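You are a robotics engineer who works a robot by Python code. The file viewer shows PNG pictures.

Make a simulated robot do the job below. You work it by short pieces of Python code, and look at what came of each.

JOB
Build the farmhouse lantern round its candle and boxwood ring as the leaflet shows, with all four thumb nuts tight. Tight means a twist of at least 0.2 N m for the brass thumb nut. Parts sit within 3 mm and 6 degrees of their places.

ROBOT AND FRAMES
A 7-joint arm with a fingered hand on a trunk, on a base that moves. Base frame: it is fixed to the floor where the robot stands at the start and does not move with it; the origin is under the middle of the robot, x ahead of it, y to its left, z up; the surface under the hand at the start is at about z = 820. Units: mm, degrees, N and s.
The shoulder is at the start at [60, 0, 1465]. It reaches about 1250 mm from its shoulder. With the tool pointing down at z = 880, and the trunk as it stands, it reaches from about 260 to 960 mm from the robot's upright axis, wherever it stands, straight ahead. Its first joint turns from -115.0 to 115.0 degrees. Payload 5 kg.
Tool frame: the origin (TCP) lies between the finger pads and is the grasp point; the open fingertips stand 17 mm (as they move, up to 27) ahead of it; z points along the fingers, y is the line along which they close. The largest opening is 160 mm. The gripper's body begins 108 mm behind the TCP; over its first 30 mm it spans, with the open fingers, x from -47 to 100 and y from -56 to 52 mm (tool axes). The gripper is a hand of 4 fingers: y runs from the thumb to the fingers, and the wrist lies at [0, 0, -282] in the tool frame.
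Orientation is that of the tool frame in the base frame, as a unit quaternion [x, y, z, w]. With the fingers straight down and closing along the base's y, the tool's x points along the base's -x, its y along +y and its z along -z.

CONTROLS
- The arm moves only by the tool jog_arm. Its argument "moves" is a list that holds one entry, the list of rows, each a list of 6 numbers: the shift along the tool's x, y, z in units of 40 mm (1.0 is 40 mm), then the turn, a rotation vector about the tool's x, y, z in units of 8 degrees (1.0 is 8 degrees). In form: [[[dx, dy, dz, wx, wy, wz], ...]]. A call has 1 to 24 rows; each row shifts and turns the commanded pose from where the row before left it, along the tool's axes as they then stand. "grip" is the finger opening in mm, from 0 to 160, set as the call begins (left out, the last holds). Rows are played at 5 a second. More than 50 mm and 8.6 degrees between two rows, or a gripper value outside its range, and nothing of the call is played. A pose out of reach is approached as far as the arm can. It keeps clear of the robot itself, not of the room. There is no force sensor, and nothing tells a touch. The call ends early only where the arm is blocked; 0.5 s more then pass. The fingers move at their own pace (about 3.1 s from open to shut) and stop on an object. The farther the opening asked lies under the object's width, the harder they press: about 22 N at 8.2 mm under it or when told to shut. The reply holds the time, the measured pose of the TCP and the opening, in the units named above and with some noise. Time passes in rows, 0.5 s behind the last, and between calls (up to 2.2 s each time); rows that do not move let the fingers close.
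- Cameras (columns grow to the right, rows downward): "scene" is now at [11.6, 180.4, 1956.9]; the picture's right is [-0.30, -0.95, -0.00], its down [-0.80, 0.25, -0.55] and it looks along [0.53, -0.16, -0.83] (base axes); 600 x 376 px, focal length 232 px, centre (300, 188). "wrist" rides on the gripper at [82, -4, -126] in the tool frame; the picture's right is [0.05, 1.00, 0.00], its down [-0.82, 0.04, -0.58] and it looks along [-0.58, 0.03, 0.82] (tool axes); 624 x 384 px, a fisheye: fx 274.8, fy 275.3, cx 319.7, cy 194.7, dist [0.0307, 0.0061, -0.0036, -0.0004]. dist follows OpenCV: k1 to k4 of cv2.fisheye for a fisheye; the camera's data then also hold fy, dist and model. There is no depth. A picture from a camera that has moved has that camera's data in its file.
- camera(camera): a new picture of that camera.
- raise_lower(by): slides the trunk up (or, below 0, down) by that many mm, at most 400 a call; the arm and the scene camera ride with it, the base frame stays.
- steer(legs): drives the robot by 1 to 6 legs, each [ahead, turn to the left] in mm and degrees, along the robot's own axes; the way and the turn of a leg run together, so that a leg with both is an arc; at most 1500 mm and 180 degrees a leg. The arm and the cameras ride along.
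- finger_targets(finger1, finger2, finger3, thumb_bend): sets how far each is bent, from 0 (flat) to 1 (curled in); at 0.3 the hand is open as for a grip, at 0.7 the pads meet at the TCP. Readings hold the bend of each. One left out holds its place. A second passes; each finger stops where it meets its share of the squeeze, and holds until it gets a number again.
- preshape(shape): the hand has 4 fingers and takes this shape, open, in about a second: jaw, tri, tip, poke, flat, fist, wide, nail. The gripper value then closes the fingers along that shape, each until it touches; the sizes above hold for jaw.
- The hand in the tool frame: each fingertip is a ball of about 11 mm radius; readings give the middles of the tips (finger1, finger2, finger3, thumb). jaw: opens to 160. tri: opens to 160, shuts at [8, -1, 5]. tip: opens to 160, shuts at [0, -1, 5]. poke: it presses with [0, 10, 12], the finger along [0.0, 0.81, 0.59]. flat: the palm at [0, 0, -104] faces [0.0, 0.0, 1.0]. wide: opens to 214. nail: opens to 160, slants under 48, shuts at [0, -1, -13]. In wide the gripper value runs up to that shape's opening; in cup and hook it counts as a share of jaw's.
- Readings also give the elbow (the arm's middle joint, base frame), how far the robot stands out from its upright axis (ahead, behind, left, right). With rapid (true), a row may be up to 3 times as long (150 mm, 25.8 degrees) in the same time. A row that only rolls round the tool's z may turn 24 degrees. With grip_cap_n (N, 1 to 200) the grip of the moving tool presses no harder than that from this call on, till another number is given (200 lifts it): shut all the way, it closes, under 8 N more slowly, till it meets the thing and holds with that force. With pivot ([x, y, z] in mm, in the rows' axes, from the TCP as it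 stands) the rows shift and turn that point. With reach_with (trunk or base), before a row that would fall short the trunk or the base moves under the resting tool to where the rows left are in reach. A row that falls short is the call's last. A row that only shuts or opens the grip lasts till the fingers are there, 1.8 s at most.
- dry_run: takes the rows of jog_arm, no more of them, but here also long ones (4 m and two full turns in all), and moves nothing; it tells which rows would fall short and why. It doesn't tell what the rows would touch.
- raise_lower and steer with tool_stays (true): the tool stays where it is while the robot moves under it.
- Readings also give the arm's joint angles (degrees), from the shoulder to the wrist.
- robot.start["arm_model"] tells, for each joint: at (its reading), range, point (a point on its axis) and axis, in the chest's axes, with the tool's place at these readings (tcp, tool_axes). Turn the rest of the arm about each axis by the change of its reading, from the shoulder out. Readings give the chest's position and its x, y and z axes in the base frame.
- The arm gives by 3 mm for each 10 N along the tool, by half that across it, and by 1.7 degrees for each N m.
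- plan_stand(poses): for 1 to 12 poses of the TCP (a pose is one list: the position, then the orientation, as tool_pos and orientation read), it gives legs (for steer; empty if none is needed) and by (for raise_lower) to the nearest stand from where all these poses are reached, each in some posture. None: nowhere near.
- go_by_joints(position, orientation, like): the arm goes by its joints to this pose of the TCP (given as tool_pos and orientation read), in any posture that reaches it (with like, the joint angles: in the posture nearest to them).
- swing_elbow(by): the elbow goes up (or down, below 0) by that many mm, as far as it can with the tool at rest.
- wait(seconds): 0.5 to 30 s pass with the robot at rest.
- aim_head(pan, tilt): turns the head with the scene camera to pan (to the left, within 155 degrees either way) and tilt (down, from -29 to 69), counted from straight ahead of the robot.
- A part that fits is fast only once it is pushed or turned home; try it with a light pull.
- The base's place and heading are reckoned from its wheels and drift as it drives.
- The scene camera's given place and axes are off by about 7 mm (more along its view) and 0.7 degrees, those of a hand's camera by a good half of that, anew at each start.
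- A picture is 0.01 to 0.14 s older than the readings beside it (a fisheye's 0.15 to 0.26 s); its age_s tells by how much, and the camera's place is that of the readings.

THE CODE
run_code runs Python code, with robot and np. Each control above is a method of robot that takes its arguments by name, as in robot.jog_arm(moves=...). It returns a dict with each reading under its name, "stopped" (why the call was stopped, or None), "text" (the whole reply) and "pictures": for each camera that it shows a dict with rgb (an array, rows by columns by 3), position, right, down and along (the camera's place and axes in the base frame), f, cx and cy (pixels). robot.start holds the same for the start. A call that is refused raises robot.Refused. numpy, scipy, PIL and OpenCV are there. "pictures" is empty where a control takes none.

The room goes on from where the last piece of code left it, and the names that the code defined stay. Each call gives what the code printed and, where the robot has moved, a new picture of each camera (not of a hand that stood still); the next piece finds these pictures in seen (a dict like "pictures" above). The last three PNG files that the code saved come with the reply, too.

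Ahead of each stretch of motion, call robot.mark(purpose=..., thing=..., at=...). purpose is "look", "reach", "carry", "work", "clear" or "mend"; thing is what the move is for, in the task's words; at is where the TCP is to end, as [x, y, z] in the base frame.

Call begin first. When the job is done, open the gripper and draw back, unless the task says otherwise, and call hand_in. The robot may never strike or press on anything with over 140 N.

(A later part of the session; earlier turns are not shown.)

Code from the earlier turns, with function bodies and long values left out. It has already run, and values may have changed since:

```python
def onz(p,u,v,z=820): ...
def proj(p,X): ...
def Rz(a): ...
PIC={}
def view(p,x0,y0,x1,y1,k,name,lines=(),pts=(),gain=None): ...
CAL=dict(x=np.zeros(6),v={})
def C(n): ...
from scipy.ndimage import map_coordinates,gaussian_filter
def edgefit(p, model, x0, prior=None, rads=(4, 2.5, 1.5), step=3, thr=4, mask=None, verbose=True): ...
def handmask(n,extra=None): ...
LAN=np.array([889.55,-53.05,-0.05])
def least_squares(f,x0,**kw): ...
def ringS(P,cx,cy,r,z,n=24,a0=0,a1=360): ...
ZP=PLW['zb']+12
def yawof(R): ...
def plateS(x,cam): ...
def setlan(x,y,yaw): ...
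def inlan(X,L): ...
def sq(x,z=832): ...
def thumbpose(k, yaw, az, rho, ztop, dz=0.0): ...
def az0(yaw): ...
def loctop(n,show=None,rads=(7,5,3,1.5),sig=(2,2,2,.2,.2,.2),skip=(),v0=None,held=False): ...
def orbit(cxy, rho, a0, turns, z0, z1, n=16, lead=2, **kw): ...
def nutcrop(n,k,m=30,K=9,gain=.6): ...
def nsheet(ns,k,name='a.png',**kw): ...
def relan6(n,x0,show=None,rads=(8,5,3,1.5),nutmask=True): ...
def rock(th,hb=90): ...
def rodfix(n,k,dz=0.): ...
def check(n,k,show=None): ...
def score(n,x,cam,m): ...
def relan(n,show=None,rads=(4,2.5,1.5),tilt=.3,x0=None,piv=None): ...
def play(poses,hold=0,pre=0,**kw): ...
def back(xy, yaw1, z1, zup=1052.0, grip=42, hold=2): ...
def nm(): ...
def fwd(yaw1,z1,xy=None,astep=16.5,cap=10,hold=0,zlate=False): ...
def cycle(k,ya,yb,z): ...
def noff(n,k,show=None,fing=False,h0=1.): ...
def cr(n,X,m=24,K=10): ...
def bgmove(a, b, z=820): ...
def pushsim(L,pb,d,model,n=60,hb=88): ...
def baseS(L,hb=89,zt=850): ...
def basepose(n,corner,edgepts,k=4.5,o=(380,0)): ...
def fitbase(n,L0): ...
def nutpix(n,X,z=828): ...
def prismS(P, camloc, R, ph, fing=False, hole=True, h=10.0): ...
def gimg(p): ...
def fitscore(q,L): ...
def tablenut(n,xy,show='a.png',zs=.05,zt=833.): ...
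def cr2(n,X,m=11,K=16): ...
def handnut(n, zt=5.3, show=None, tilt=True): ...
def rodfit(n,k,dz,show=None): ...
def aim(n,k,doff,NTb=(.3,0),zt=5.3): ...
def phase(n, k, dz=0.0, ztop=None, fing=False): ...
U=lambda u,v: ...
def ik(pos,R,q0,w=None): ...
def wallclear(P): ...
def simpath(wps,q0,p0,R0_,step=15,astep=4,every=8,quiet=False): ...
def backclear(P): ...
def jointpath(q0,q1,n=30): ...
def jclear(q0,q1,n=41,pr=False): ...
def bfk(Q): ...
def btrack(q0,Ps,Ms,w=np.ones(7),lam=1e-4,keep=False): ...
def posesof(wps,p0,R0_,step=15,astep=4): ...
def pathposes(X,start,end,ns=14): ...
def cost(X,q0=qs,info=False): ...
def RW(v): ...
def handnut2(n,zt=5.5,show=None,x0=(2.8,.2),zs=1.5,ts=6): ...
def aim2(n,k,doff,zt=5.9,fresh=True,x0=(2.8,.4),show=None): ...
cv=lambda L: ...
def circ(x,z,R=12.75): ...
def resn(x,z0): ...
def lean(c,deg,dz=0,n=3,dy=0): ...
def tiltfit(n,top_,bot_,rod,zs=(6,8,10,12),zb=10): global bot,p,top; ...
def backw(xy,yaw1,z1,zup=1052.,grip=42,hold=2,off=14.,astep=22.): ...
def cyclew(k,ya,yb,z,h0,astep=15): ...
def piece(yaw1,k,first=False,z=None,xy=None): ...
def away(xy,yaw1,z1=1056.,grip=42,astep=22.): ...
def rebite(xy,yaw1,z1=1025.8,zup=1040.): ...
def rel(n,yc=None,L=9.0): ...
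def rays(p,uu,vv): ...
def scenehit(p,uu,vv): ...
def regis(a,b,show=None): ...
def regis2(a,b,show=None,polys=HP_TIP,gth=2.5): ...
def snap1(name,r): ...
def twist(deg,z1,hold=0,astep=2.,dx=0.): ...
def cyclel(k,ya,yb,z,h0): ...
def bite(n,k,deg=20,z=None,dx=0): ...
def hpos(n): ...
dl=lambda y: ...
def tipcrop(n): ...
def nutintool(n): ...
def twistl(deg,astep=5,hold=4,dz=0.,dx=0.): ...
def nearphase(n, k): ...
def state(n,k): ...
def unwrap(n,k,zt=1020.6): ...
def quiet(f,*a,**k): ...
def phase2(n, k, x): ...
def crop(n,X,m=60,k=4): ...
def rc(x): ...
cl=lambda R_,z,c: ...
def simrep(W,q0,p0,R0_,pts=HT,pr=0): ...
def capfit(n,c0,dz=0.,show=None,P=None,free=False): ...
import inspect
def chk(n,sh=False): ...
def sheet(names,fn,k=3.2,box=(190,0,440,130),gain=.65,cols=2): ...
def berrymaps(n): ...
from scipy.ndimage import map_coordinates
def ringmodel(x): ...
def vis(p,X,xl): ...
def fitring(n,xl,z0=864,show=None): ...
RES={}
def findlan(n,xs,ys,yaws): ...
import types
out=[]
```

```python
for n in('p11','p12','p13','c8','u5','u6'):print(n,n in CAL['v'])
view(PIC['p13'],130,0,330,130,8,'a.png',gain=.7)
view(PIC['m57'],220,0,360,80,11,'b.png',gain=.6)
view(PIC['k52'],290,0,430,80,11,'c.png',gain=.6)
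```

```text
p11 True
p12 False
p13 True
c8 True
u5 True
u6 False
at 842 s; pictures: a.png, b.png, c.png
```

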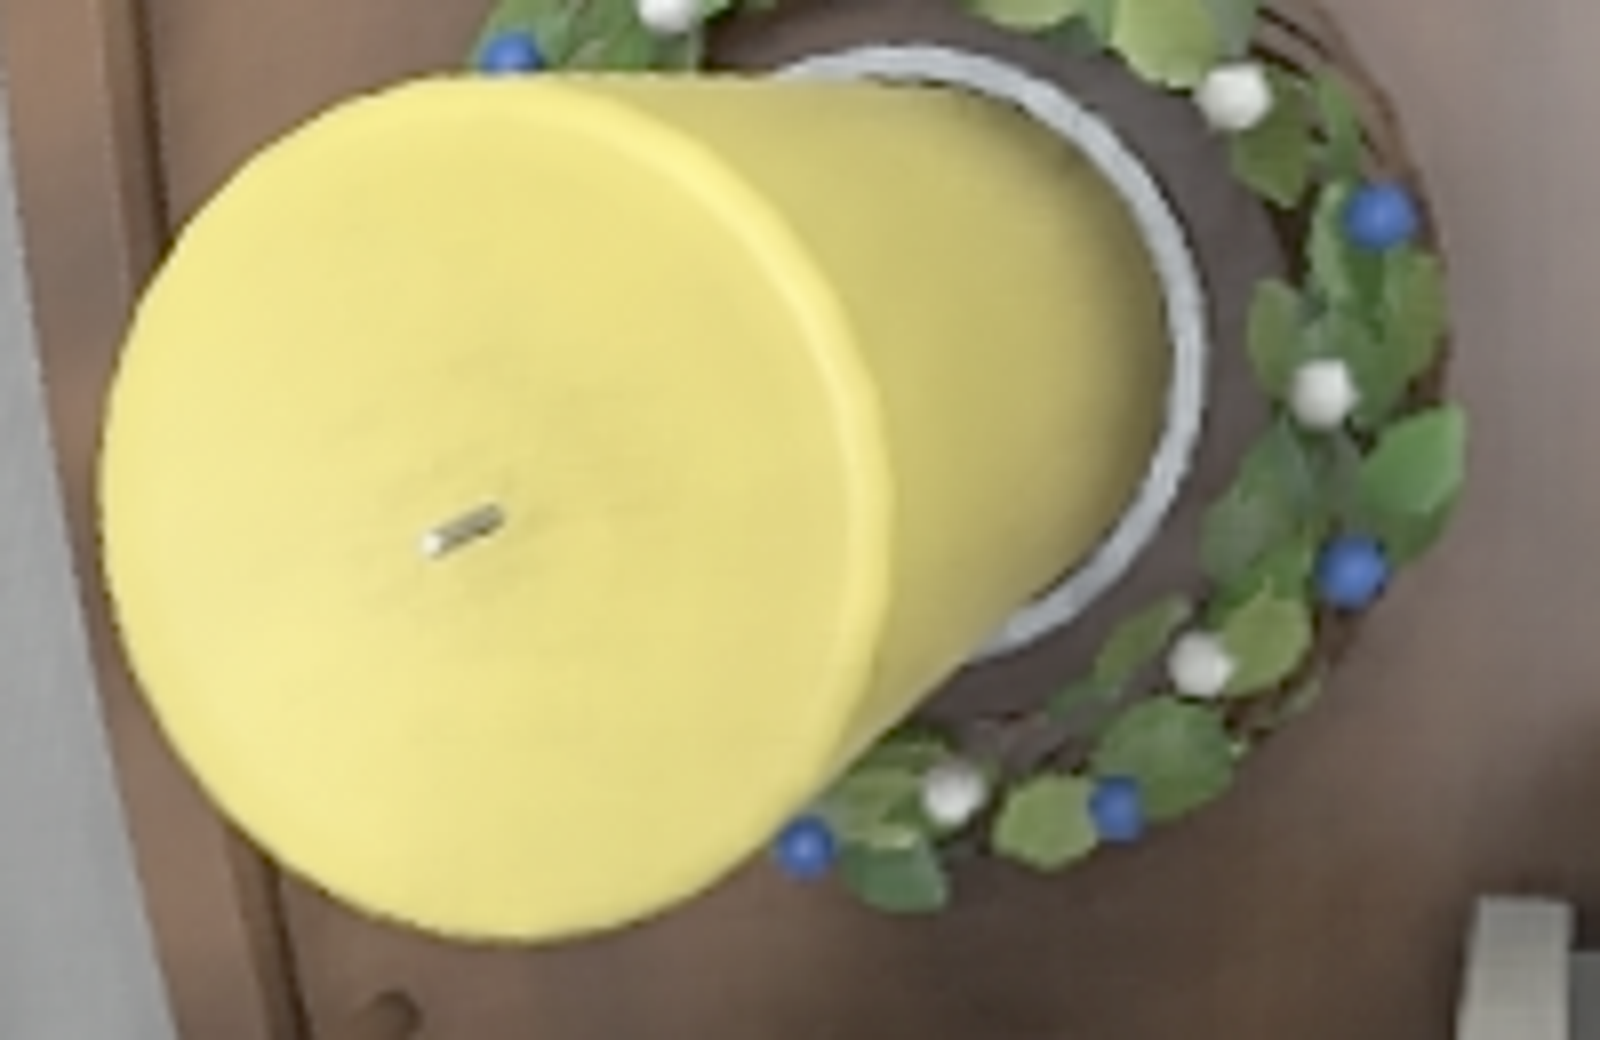

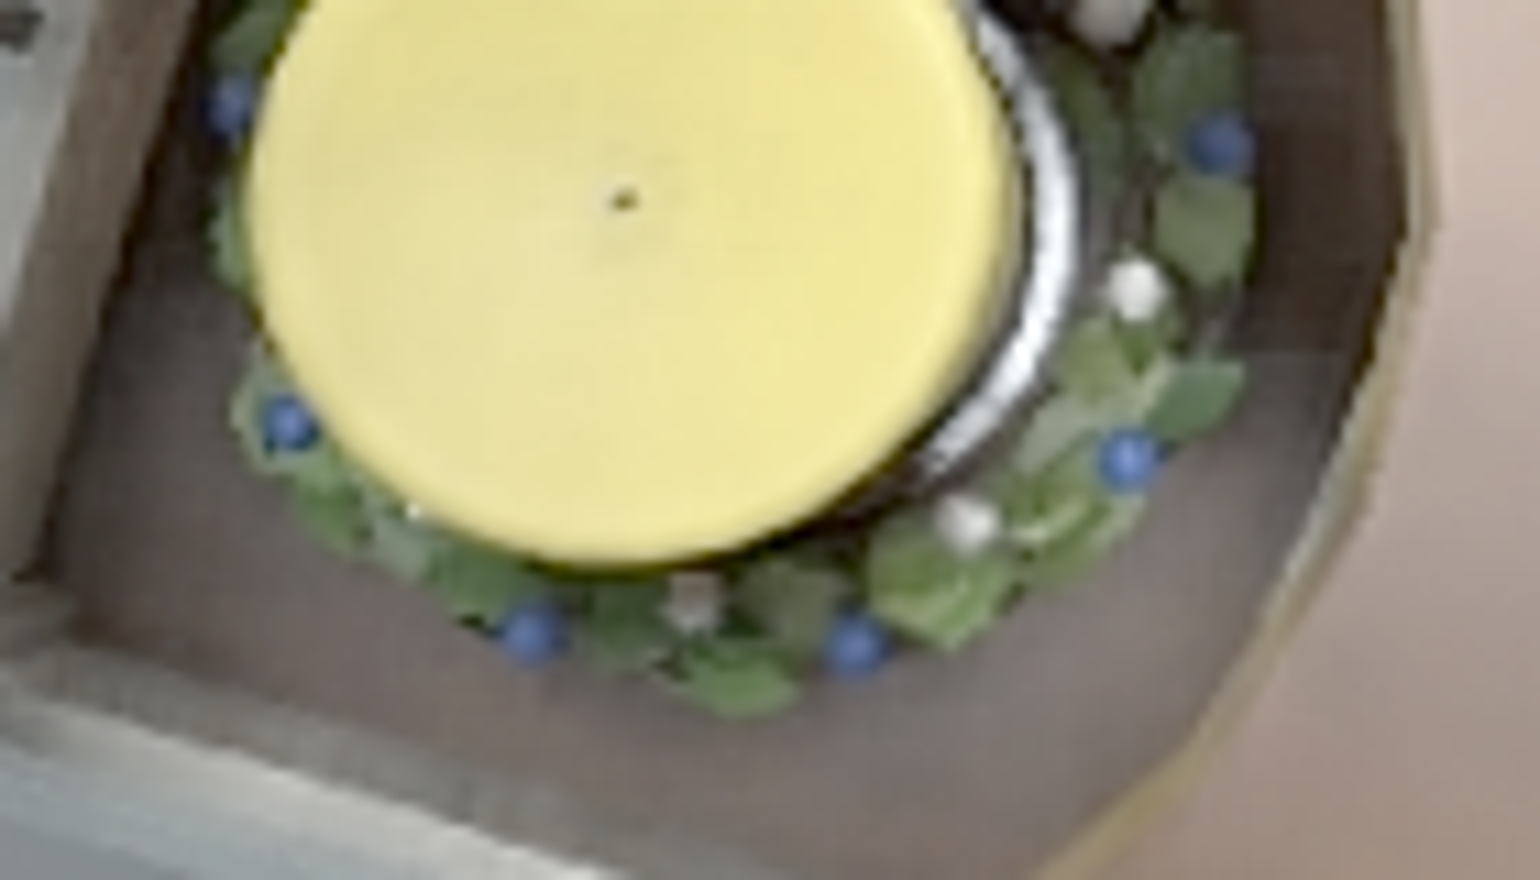

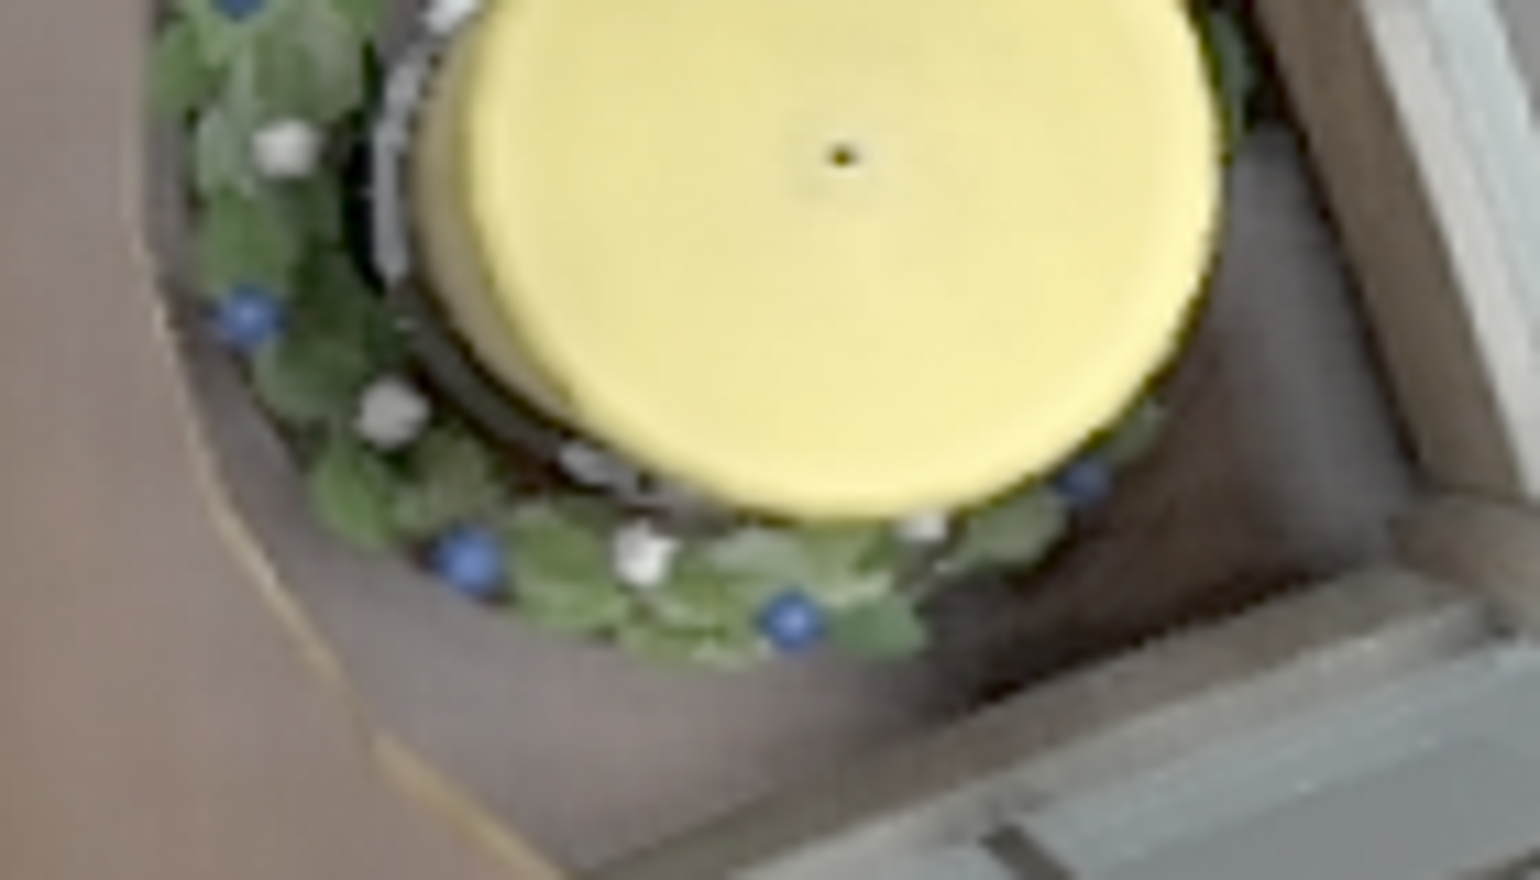

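```python
def cupvis(p,c,z,r=28.,hole=None):
    a=np.radians(np.arange(0,360,10)+5);X=np.c_[c[0]+r*np.cos(a),c[1]+r*np.sin(a),z+0*a];cam=p['position'];ok=np.ones(len(a),bool)
    for zz in np.linspace(z+3,928,8):
        t=(zz-cam[2])/(z-cam[2]);Q=cam[:2]+t*(X[:,:2]-cam[:2]);ok&=np.hypot(*(Q-c[:2]).T)>25.5
    if hole is not None:
        for zz in(ZP,ZP-12):
            t=(zz-cam[2])/(z-cam[2]);Q=cam[:2]+t*(X[:,:2]-cam[:2]);ok&=np.hypot(*(Q-hole[:2]).T)<41
    return np.where(ok)[0]*10
def cupfit(n,c0,sg,show=None,z=858,ro=27.5,ri=24.5):
    p=C(n);A=cupvis(p,c0,z);x0=np.r_[c0,z,ro,ri]
    def md(x):
        P=lambda a,b,h:np.array([a,b,h]);S=[]
        for a in A:S+=[s+(1,) for s in ringS(P,x[0],x[1],x[3],x[2],1,a,a+10)]+[s+(-1,) for s in ringS(P,x[0],x[1],x[4],x[2],1,a,a+10)]
        return [s[:2] for s in S]
    x,L=edgefit(p,md,x0,rads=(1.8,1.2,1.2),step=1,thr=4,prior=lambda x:(x-x0)/np.array(sg),mask=handmask(n))
    if show:
        u,v=proj(p,np.r_[x[:2],z])[0].astype(int);view(p,max(u-70,0),max(v-70,0),u+70,v+70,8,show,lines=L,gain=.7)
    return x
for n in('p11','p13'):
    x=cupfit(n,np.array([889.3,-54.3]),[3,3,3,2,2],show=n+'.png')
```

```text
fit [887.11, -54.57, 857.16, 26.21, 23.94] sd [0.73, 0.2, 3.06, 0.34, 0.32] n 121 med 0.24
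fit [887.87, -54.63, 857.12, 26.31, 24.12] sd [0.92, 0.25, 2.97, 0.42, 0.39] n 111 med 0.26
at 842 s; pictures: p11.png, p13.png
```

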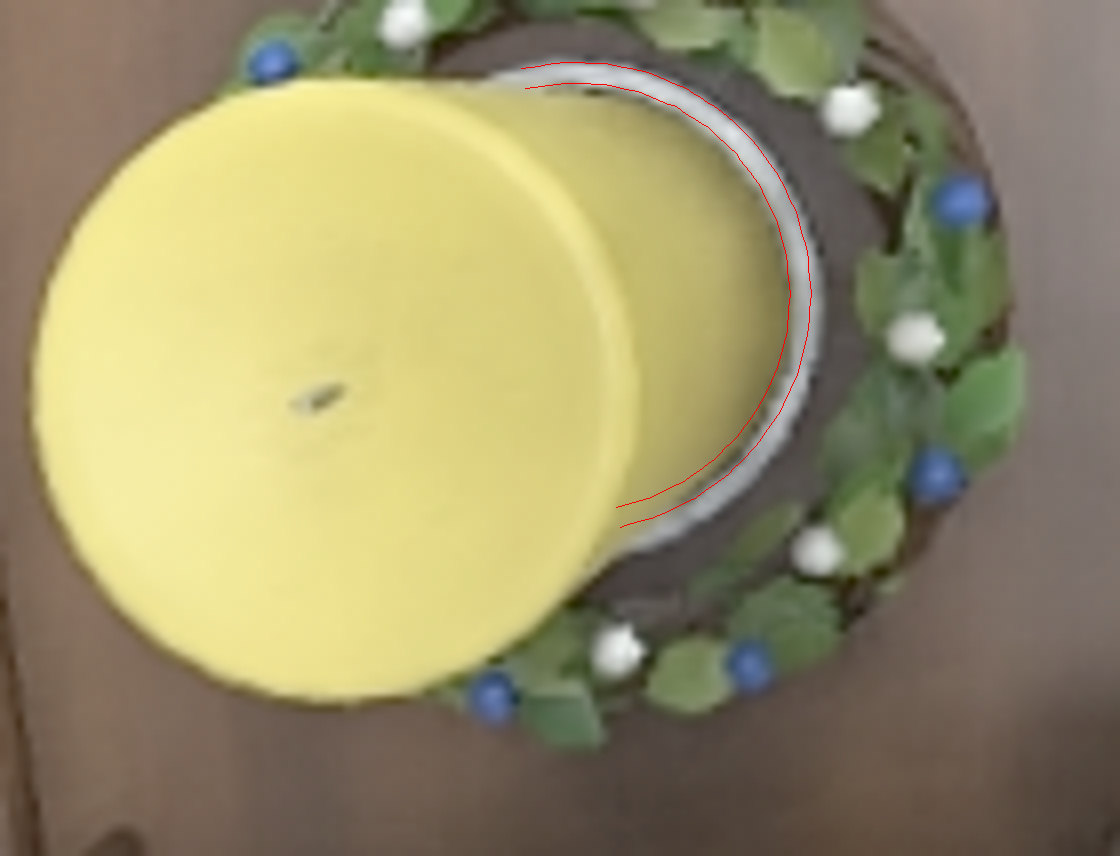

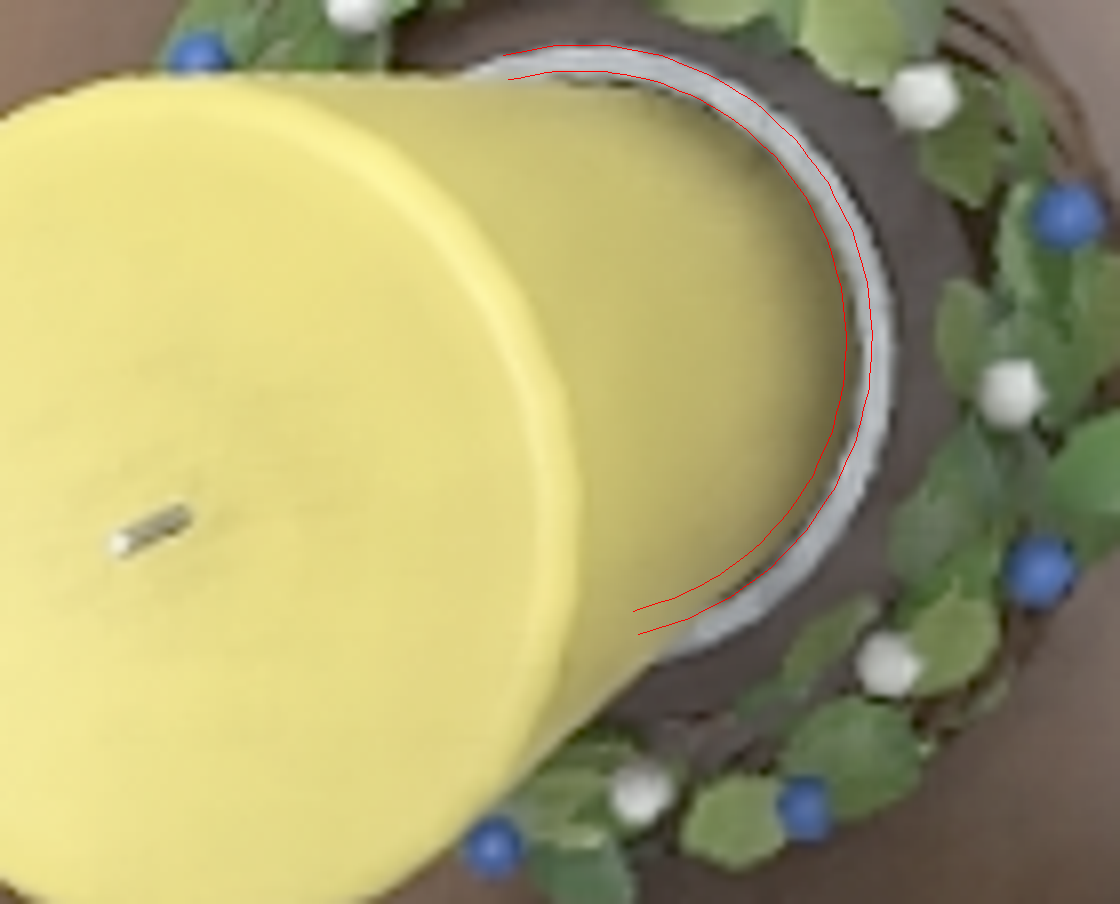

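```python
def ridge(n,c,z,r,hole=None,rng=3.,thr=25):
    p=C(n);a=PIC[n]['rgb'].astype(float);G=gaussian_filter(a[...,2]-0.6*np.clip(a[...,1]-a[...,2],0,None),0.7);m=handmask(n) if hole is None else np.zeros(G.shape,bool)
    A=cupvis(p,c,z,r,hole);U=[]
    for a0 in A:
        for a_ in np.radians(a0+np.array([1,4.3,7.6])):
            rs=np.arange(r-rng-2.5,r+rng+2.51,.1);X=np.c_[c[0]+rs*np.cos(a_),c[1]+rs*np.sin(a_),z+0*rs];uv=proj(p,X)
            if uv[:,1].min()<1 or m[int(uv[len(uv)//2,1]),int(uv[len(uv)//2,0])]:continue
            pr=map_coordinates(G,uv[:,::-1].T,order=3,prefilter=False);s=pr[25:-25]-np.maximum(pr[:-50],pr[50:]);j=s.argmax()
            if s[j]<thr or j in(0,len(s)-1):continue
            U.append(uv[25+j])
    return np.array(U)
def onzv(p,U,z):return np.array([onz(p,u,v,z) for u,v in U])
LAN0=np.array([887.5,-53.8])
RG={n:ridge(n,LAN0,858,27.) for n in('p11','p13','c8','c7','u5','c9','c10','c11')}
for n,U in RG.items():
    if len(U)<10:print(n,len(U));continue
    Q=onzv(C(n),U,858)[:,:2];rr=least_squares(lambda x:np.hypot(*(Q-x[:2]).T)-x[2],[*LAN0,27],loss='soft_l1',f_scale=.3)
    print(n,len(U),rr.x.round(2),np.std(rr.fun).round(2),C(n)['position'])
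```

```text
p11 47 [887.5 -53.2  26.4] 0.08 [ 828.9  -69.8 1104.6]
p13 23 [887.5 -53.3  26.5] 0.05 [ 829.1  -69.8 1049.4]
c8 41 [887.6 -56.2  26.2] 0.11 [ 842.  -142.  1059.6]
c7 18 [885.8 -55.3  24.1] 0.1 [ 842.5 -143.2 1131.4]
u5 7
c9 10 [889.1 -54.1  28.4] 0.07 [ 896.7 -129.9 1017.6]
c10 6
c11 12 [889.7 -56.2  26.4] 0.11 [ 896.1 -130.4 1012.1]
at 842 s; pictures: none, as the robot has not moved
```

```python
def fj(x):return np.concatenate([np.hypot(*(onzv(C(n),RG[n],x[2])[:,:2]-x[:2]).T)-x[3] for n in('p11','p13','c8')])
rr=least_squares(fj,[889,-53,851,27],loss='soft_l1',f_scale=.2);CUP=rr.x;print(CUP.round(2),np.std(rr.fun))
def vis0(p,X,xl,hole=True):
    c=p['position'];ok=np.ones(len(X),bool)
    if hole:
        for z in(ZP,ZP-12):
            t=(z-c[2])/(X[:,2]-c[2]);Q=c[:2]+t[:,None]*(X[:,:2]-c[:2]);ok&=np.hypot(*(Q-xl[:2]).T)<42
    for z in(928,905,880):
        t=(z-c[2])/(X[:,2]-c[2]);Q=c[:2]+t[:,None]*(X[:,:2]-c[:2]);ok&=np.hypot(*(Q-xl[:2]).T)>26
    uv=proj(p,X);return ok&(uv[:,1]>2)
def fitring2(n,xl,z0=864,hole=True,sz=.3,show=None):
    p=C(n);B,Wt=berrymaps(n);best=None
    for dx in np.arange(-7,7.1,1):
        for dy in np.arange(-7,7.1,1):
            for ph in np.arange(0,40,2):
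                x=[xl[0]+dx,xl[1]+dy,z0,ph];X=ringmodel(x)[::2];uv=proj(p,X);ok=(uv[:,1]>1)
                s=map_coordinates(B,uv[ok][:,::-1].T,order=1).clip(0).sum()
                if best is None or s>best[0]:best=(s,x)
    x=np.array(best[1],float);yy,xx=np.mgrid[0:384,0:624]
    for it in range(2):
        X=ringmodel(x);uv=proj(p,X);ok=vis0(p,X,xl,hole);U=[];I=[]
        for i in np.where(ok)[0]:
            M=B if i%2==0 else Wt;u,v=uv[i];m=np.hypot(xx-u,yy-v)<=3.8
            if not m.any():continue
            S=M[m];hi=S.max()
            if hi<8:continue
            w=(S-hi*.45).clip(0);U.append([(w*xx[m]).sum()/w.sum(),(w*yy[m]).sum()/w.sum()]);I.append(i)
        U=np.array(U)
        if len(I)<4:return None
        rr=least_squares(lambda x:np.r_[(proj(p,ringmodel(x)[I])-U).ravel(),(x[2]-z0)*sz],x,loss='soft_l1',f_scale=.3);x=rr.x
    return x,len(I),np.sqrt(np.mean(rr.fun**2))
for n in('p11','p13','c8','r9'):
    o=fitring2(n,CUP,hole=False);print(n,o,o[0][:2]-CUP[:2])
```

```text
[889.5 -52.6 849.9  27.3] 0.11324656275452877
p11 (array([886. , -53. , 864.3,  35.8]), 9, np.float64(0.20277931290034742)) [-3.6 -0.4]
p13 (array([885.8, -53.3, 865. ,  35.7]), 9, np.float64(0.35483676042419077)) [-3.7 -0.6]
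c8 (array([886.4, -53.2, 863.6,  35.6]), 11, np.float64(0.3170772681546019)) [-3.2 -0.6]
r9 (array([887.7, -53.4, 864.4,  32. ]), 13, np.float64(0.3863639701990866)) [-1.8 -0.8]
at 842 s; pictures: none, as the robot has not moved
```

```python
def cupin(n,xl,show=None):
    c=np.array(xl[:2],float)
    for it in range(2):
        U=ridge(n,c,CUP[2],CUP[3],hole=xl,thr=15,rng=3 if it==0 else 1.5)
        if len(U)<8:return None
        Q=onzv(C(n),U,CUP[2])[:,:2];rr=least_squares(lambda x:np.r_[np.hypot(*(Q-x).T)-CUP[3],(x-xl[:2])*.1],c,loss='soft_l1',f_scale=.2);c=rr.x
    a=np.degrees(np.arctan2(*(Q-c).T[::-1]));sd=np.sqrt(np.diag(np.linalg.inv(rr.jac.T@rr.jac)))*.3
    return c,len(U),sd,np.std(rr.fun)
for n in ['m10','m12','m15','m18','m51','k51','k52','k53','k54','m57','m58','k56','k58','k59']:
    xl=RES[n][0] if n in RES else relan(n,piv=np.array(LAN[:2]),tilt=.15)
    o=fitring2(n,xl);cu=cupin(n,xl);Li=lambda v:Rz(-xl[2]).apply(np.r_[v,0])[:2].round(2)
    if o is None or cu is None:print(n,o is None,cu is None);continue
    print('>>',n,'cup-plate',Li(cu[0]-xl[:2]),'n',cu[1],'sd',cu[2].round(2),'ring-plate',Li(o[0][:2]-xl[:2]),'ring-cup',Li(o[0][:2]-cu[0]),'phase',round((o[0][3]-xl[2])%40,1))
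```

```text
>> m10 cup-plate [ 1.1 -0.5] n 11 sd [0.7 0.2] ring-plate [-2.  -0.5] ring-cup [-3. -0.] phase 36.5
m12 False True
m15 False True
>> m18 cup-plate [-0.6 -0. ] n 13 sd [0.2 0.2] ring-plate [-2.5 -1. ] ring-cup [-1.9 -1. ] phase 35.1
m51 False True
>> k51 cup-plate [ 0.6 -1.2] n 10 sd [0.4 0.5] ring-plate [-1.2 -4. ] ring-cup [-1.8 -2.8] phase 36.5
>> k52 cup-plate [ 0.6 -0.8] n 17 sd [0.1 0.2] ring-plate [-1.5 -3.6] ring-cup [-2.1 -2.8] phase 36.4
fit [880.74, -48.32, 9.36, 0.77, -0.8, 0.03] sd [0.06, 0.11, 0.07, 0.13, 0.13, 0.11] n 251 med 0.11
>> k53 cup-plate [ 0.4 -1. ] n 14 sd [0.2 0.4] ring-plate [-1.5 -4. ] ring-cup [-1.8 -3. ] phase 36.4
k54 False True
>> m57 cup-plate [ 0.1 -0.8] n 28 sd [0.1 0.1] ring-plate [-2.2 -3.5] ring-cup [-2.3 -2.7] phase 36.2
fit [881.44, -51.37, 9.44, -0.02, 0.45, 0.19] sd [0.07, 0.03, 0.05, 0.08, 0.08, 0.07] n 380 med 0.13
>> m58 cup-plate [ 0.3 -1. ] n 11 sd [0.2 0.2] ring-plate [-2.4 -3.7] ring-cup [-2.6 -2.6] phase 36.4
k56 False True
k58 False True
k59 False True
at 842 s; pictures: none, as the robot has not moved
```

```python
ks=list(PIC.keys());i0=ks.index('m18');i1=ks.index('m51')
for n in ks[i0:i1+1]:
    p=PIC[n]
    if p['rgb'].shape[0]==384:
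        ax=p['cR'].apply([-1,0,0]);print(n,p['cp'].round(0),round(np.degrees(np.arctan2(ax[1],ax[0]))),end=' | ')
sheet(['m22','m24','m26','m28','m30','k11'],'a.png',box=(0,0,624,384),k=1.1,cols=3)
sheet(['m32','m35','m38','m41','m44','k12'],'b.png',box=(0,0,624,384),k=1.1,cols=3)
sheet(['k13','k15','k17','k19','k21','k23'],'c.png',box=(0,0,624,384),k=1.1,cols=3)
```

```text
m18 [ 801.  -43. 1029.] 125 | tmp [ 801.  -43. 1029.] 125 | m19 [ 801.  -43. 1029.] 120 | m21 [ 801.  -43. 1029.] 120 | m22 [ 801.  -43. 1029.] 120 | m23 [ 801.  -43. 1029.] 80 | m24 [ 801.  -43. 1028.] 35 | m25 [ 800.  -43. 1027.] -10 | m26 [ 800.  -43. 1024.] -32 | m27 [ 800.  -43. 1028.] -32 | m28 [ 800.  -43. 1052.] -32 | m29 [ 800.  -43. 1026.] -54 | m30 [ 800.  -43. 1044.] -54 | k11 [ 829. -124. 1029.] 112 | m31 [ 828. -124. 1029.] 112 | m32 [ 828. -124. 1029.] 112 | m33 [ 828. -124. 1029.] 112 | m34 [ 828. -124. 1029.] 112 | m35 [ 827. -125. 1044.] 112 | m36 [ 827. -125. 1026.] 112 | m37 [ 830. -123. 1026.] 76 | m38 [ 830. -123. 1046.] 76 | m39 [ 830. -123. 1046.] 76 | m40 [ 828. -125. 1029.] 76 | m41 [ 828. -125. 1026.] 43 | m42 [ 827. -125. 1026.] -54 | m43 [ 825. -125. 1022.] -70 | m44 [ 825. -125. 1045.] -70 | k12 [ 612. -248.  874.] 90 | k13 [ 614. -235.  840.] 101 | k14 [ 613. -232.  837.] 106 | k15 [ 619. -254.  882.] 106 | k16 [ 934.   23. 1067.] 126 | k17 [ 932.   23. 1044.] 126 | k18 [ 932.   24. 1036.] 126 | k19 [ 932.   24. 1028.] 126 | k20 [ 933.   23. 1028.] 78 | k21 [ 927.   12. 1068.] 78 | k22 [ 554. -256.  874.] 95 | k23 [ 556. -243.  839.] 98 | k24 [ 556. -245.  836.] 98 | k25 [ 690. -315.  975.] 85 | k26 [ 947. -107. 1068.] 104 | k27 [ 952. -101. 1044.] 104 | k28 [ 953. -101. 1036.] 104 | k29 [ 953. -101. 1036.] 104 | k30 [ 950. -101. 1036.] 104 | k31 [ 950. -101. 1043.] 104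 | k32 [ 951. -103. 1059.] 104 | k33 [ 954. -104. 1029.] 104 | k34 [ 954. -103. 1028.] -122 | k35 [ 954. -103. 1029.] 104 | m45 [ 954. -103. 1028.] 104 | m46 [ 954. -103. 1028.] 104 | m47 [ 954. -103. 1028.] 104 | m48 [ 954. -103. 1028.] 104 | m49 [ 954. -103. 1028.] 104 | m50 [ 954. -104. 1028.] 29 | m51 [ 954. -104. 1028.] -46 |
at 842 s; pictures: none, as the robot has not moved
```

```python
sheet(['m19','m22','m24','m26','m28','m30'],'a.png',box=(0,0,624,384),k=1.0,cols=3)
sheet(['m32','m35','m38','m41','m44','k11'],'b.png',box=(0,0,624,384),k=1.0,cols=3)
sheet(['k13','k15','k22','k25','k21','k68'],'c.png',box=(0,0,624,384),k=1.0,cols=3)
for n in('k20','k21','m19','m22'):
    x0=np.array([881.5,-50,8.5]) if n[0]=='k' else np.array([882,-83,18.])
    xl=relan(n,x0=x0,piv=x0[:2],tilt=.15);o=fitring2(n,xl);cu=cupin(n,xl);Li=lambda v:Rz(-xl[2]).apply(np.r_[v,0])[:2].round(2)
    print(n,o and Li(o[0][:2]-xl[:2]),cu and Li(cu[0]-xl[:2]))
```

```text
fit [877.65, -47.7, 7.24, 0.59, 0.0, -0.51] sd [0.07, 0.13, 0.08, 0.17, 0.12, 0.2] n 219 med 0.15
k20 [-2.2 -2.5] [ 0.2 -0.2]
fit [879.75, -50.54, 8.89, 0.71, -0.18, -0.06] sd [0.06, 0.13, 0.08, 0.13, 0.15, 0.13] n 222 med 0.13
k21 [-1.8 -3.2] [ 0.2 -1. ]
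fit [884.02, -77.89, 21.24, 1.01, 0.04, 0.82] sd [0.09, 0.08, 0.06, 0.1, 0.09, 0.13] n 294 med 0.13
m19 [-3.5 -0.8] [-0.8 -0.4]
fit [884.28, -77.77, 21.24, -0.01, -0.07, 0.8] sd [0.09, 0.08, 0.06, 0.1, 0.09, 0.13] n 290 med 0.13
m22 [-2.4 -0.6] [-0.8 -0.6]
at 842 s; pictures: a.png, b.png, c.png
```

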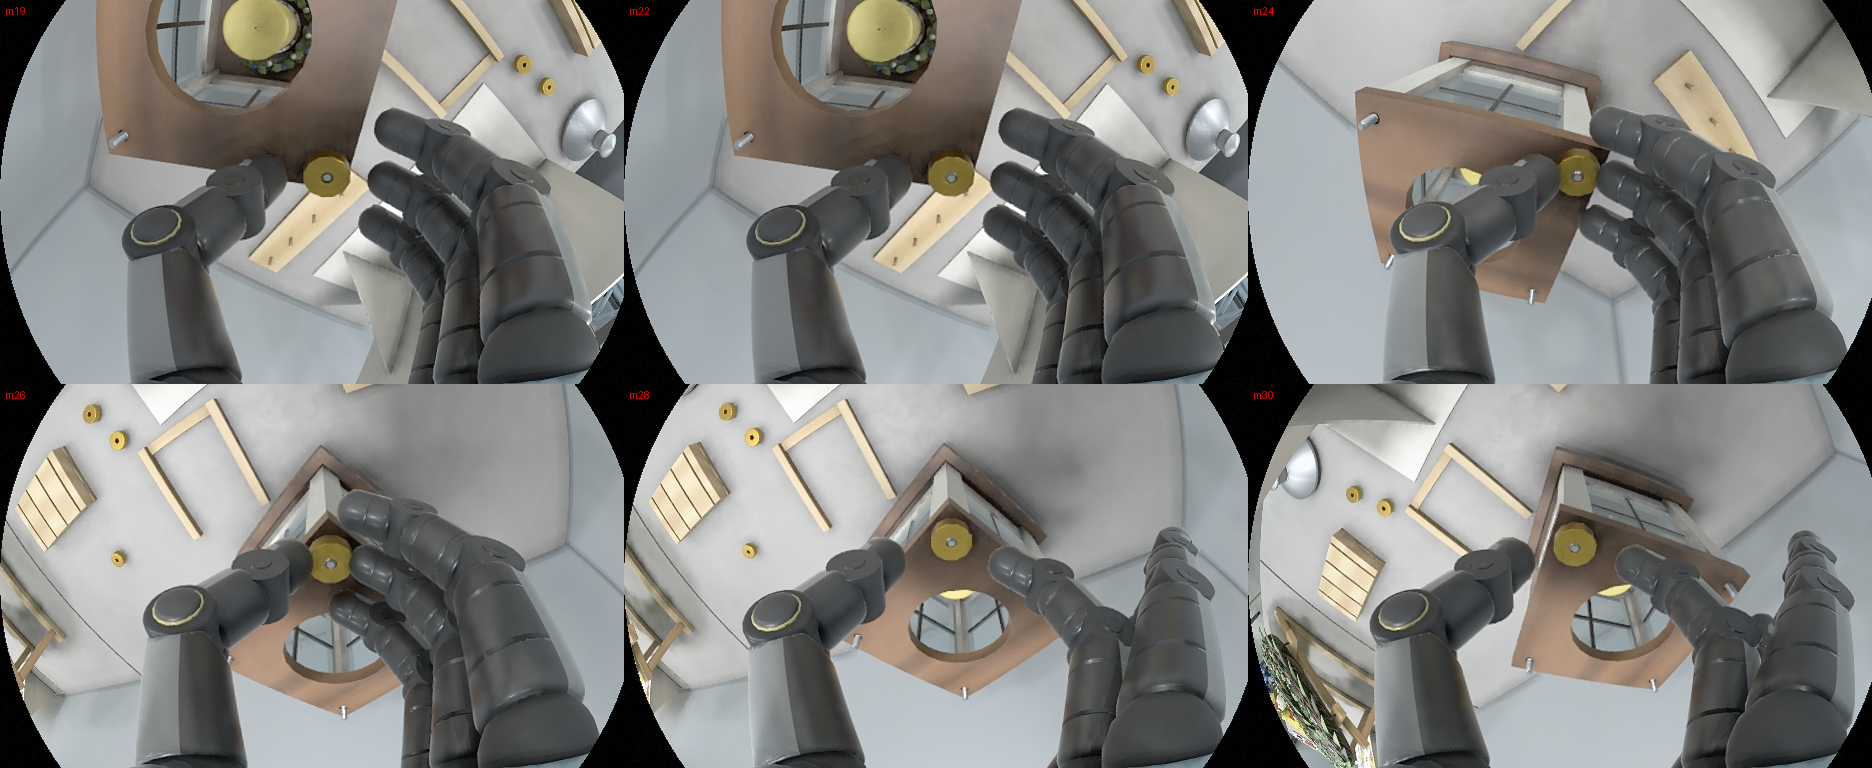

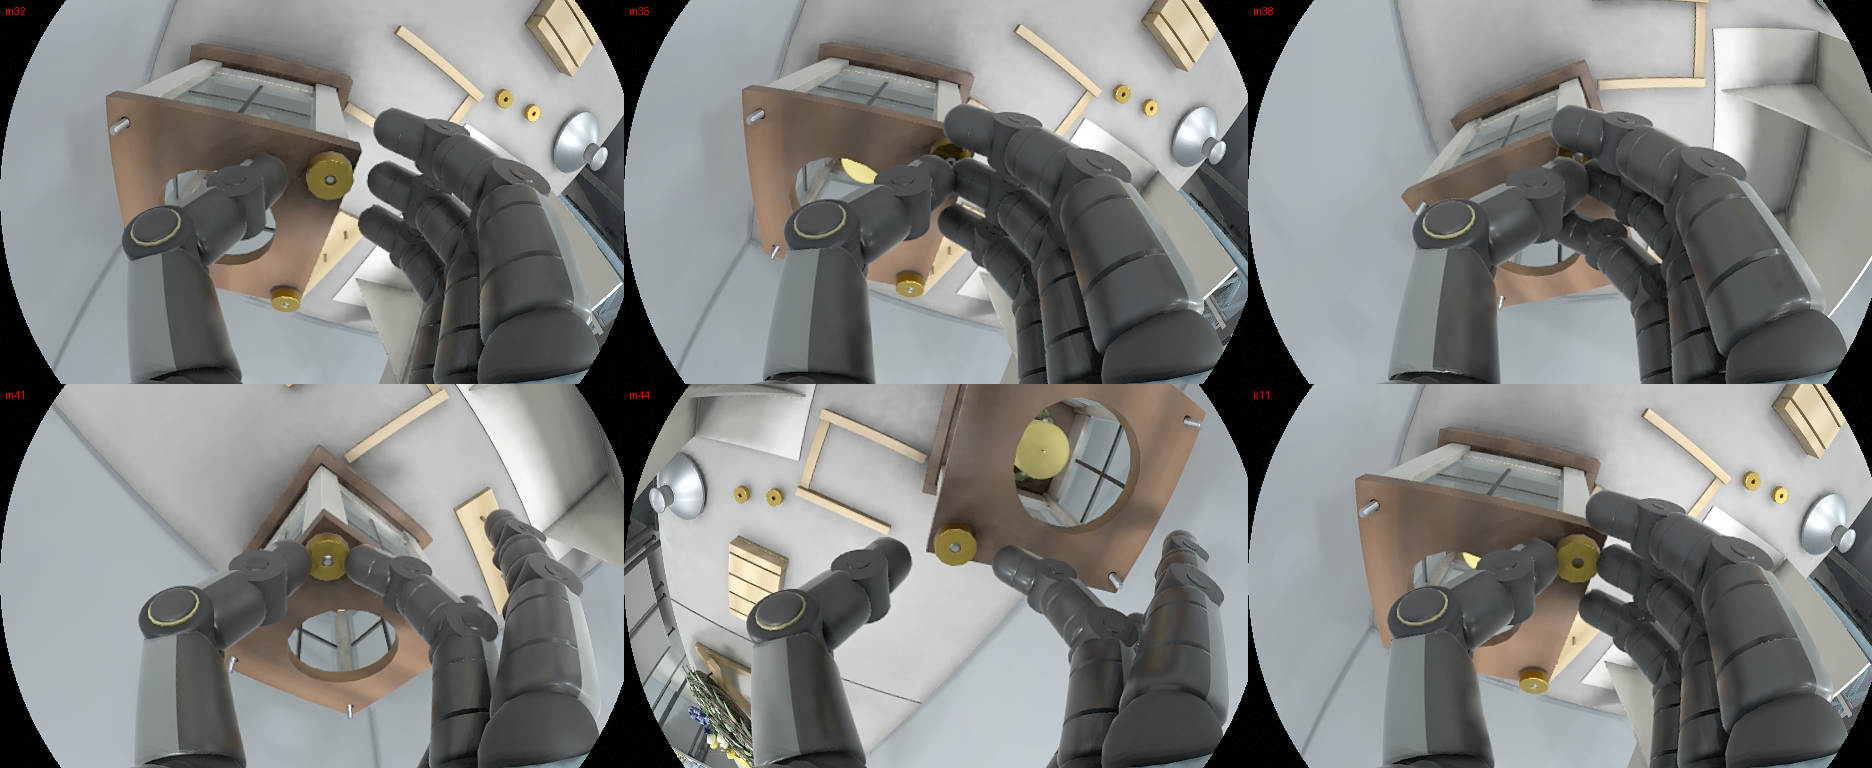

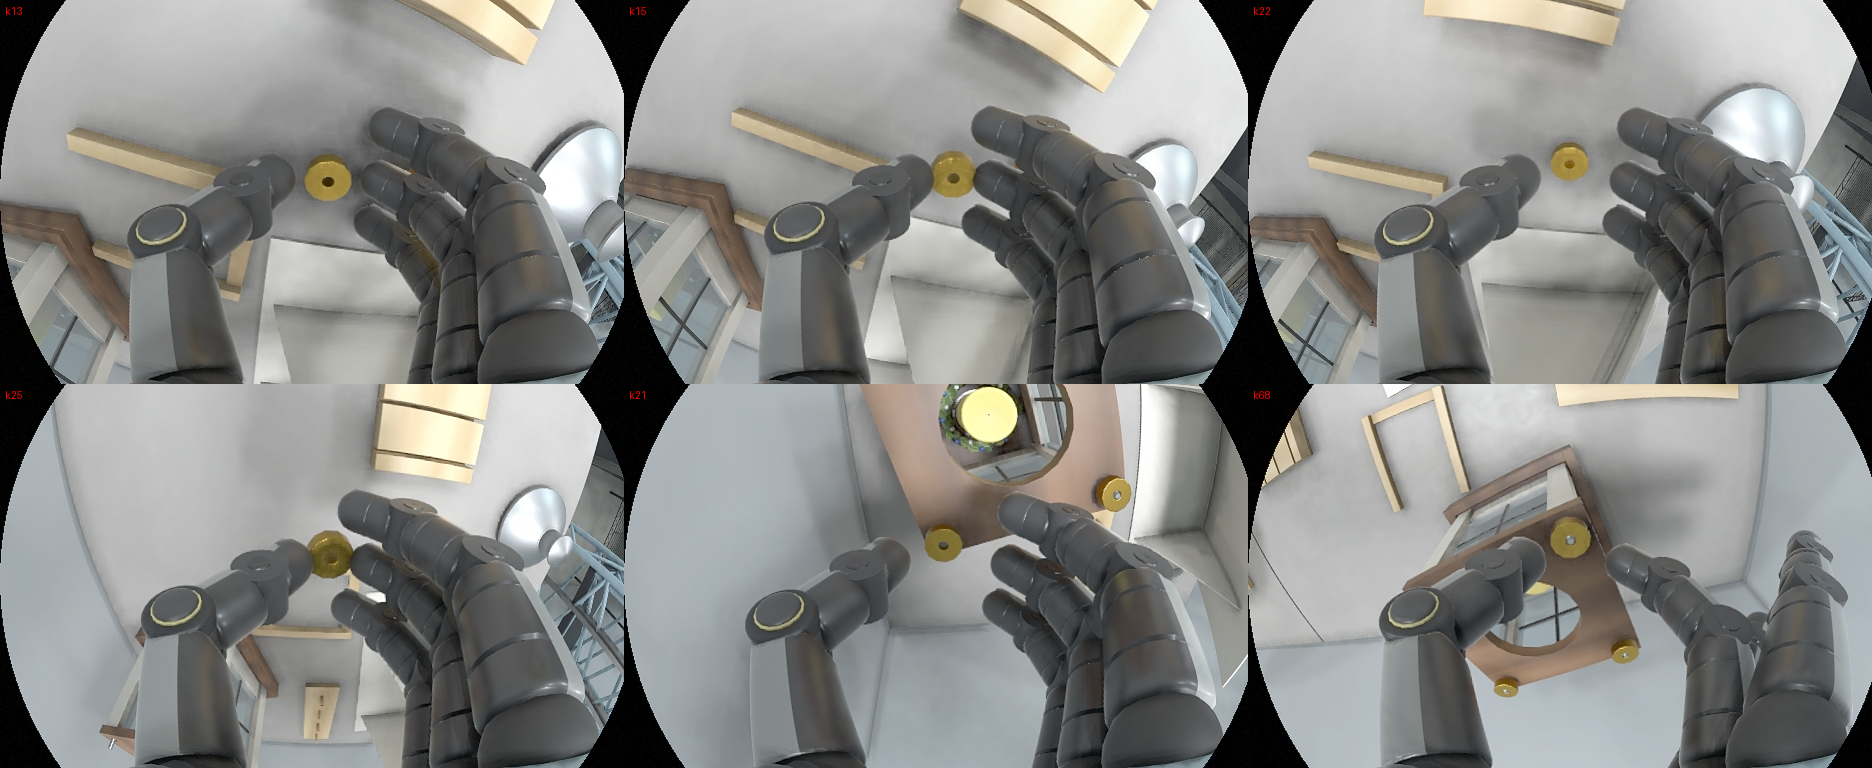

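```python
for n in('k1','k2','k3'):print(PIC[n]['cp'],C(n)['position'])
view(PIC['k2'],0,0,624,384,2.6,'a.png',gain=.65)
view(PIC['k3'],0,0,624,384,2.6,'b.png',gain=.65)
sheet(['k4','k13','k14','k22'],'c.png',box=(0,150,250,384),k=3.0,cols=2)
```

```text
[ 880. -304.  847.] [ 800.4 -311.5  965.1]
[ 867. -265.  847.] [ 787.2 -275.   963.5]
[ 867.  -249.   847.5] [ 788.5 -260.5  964.7]
at 842 s; pictures: a.png, b.png, c.png
```

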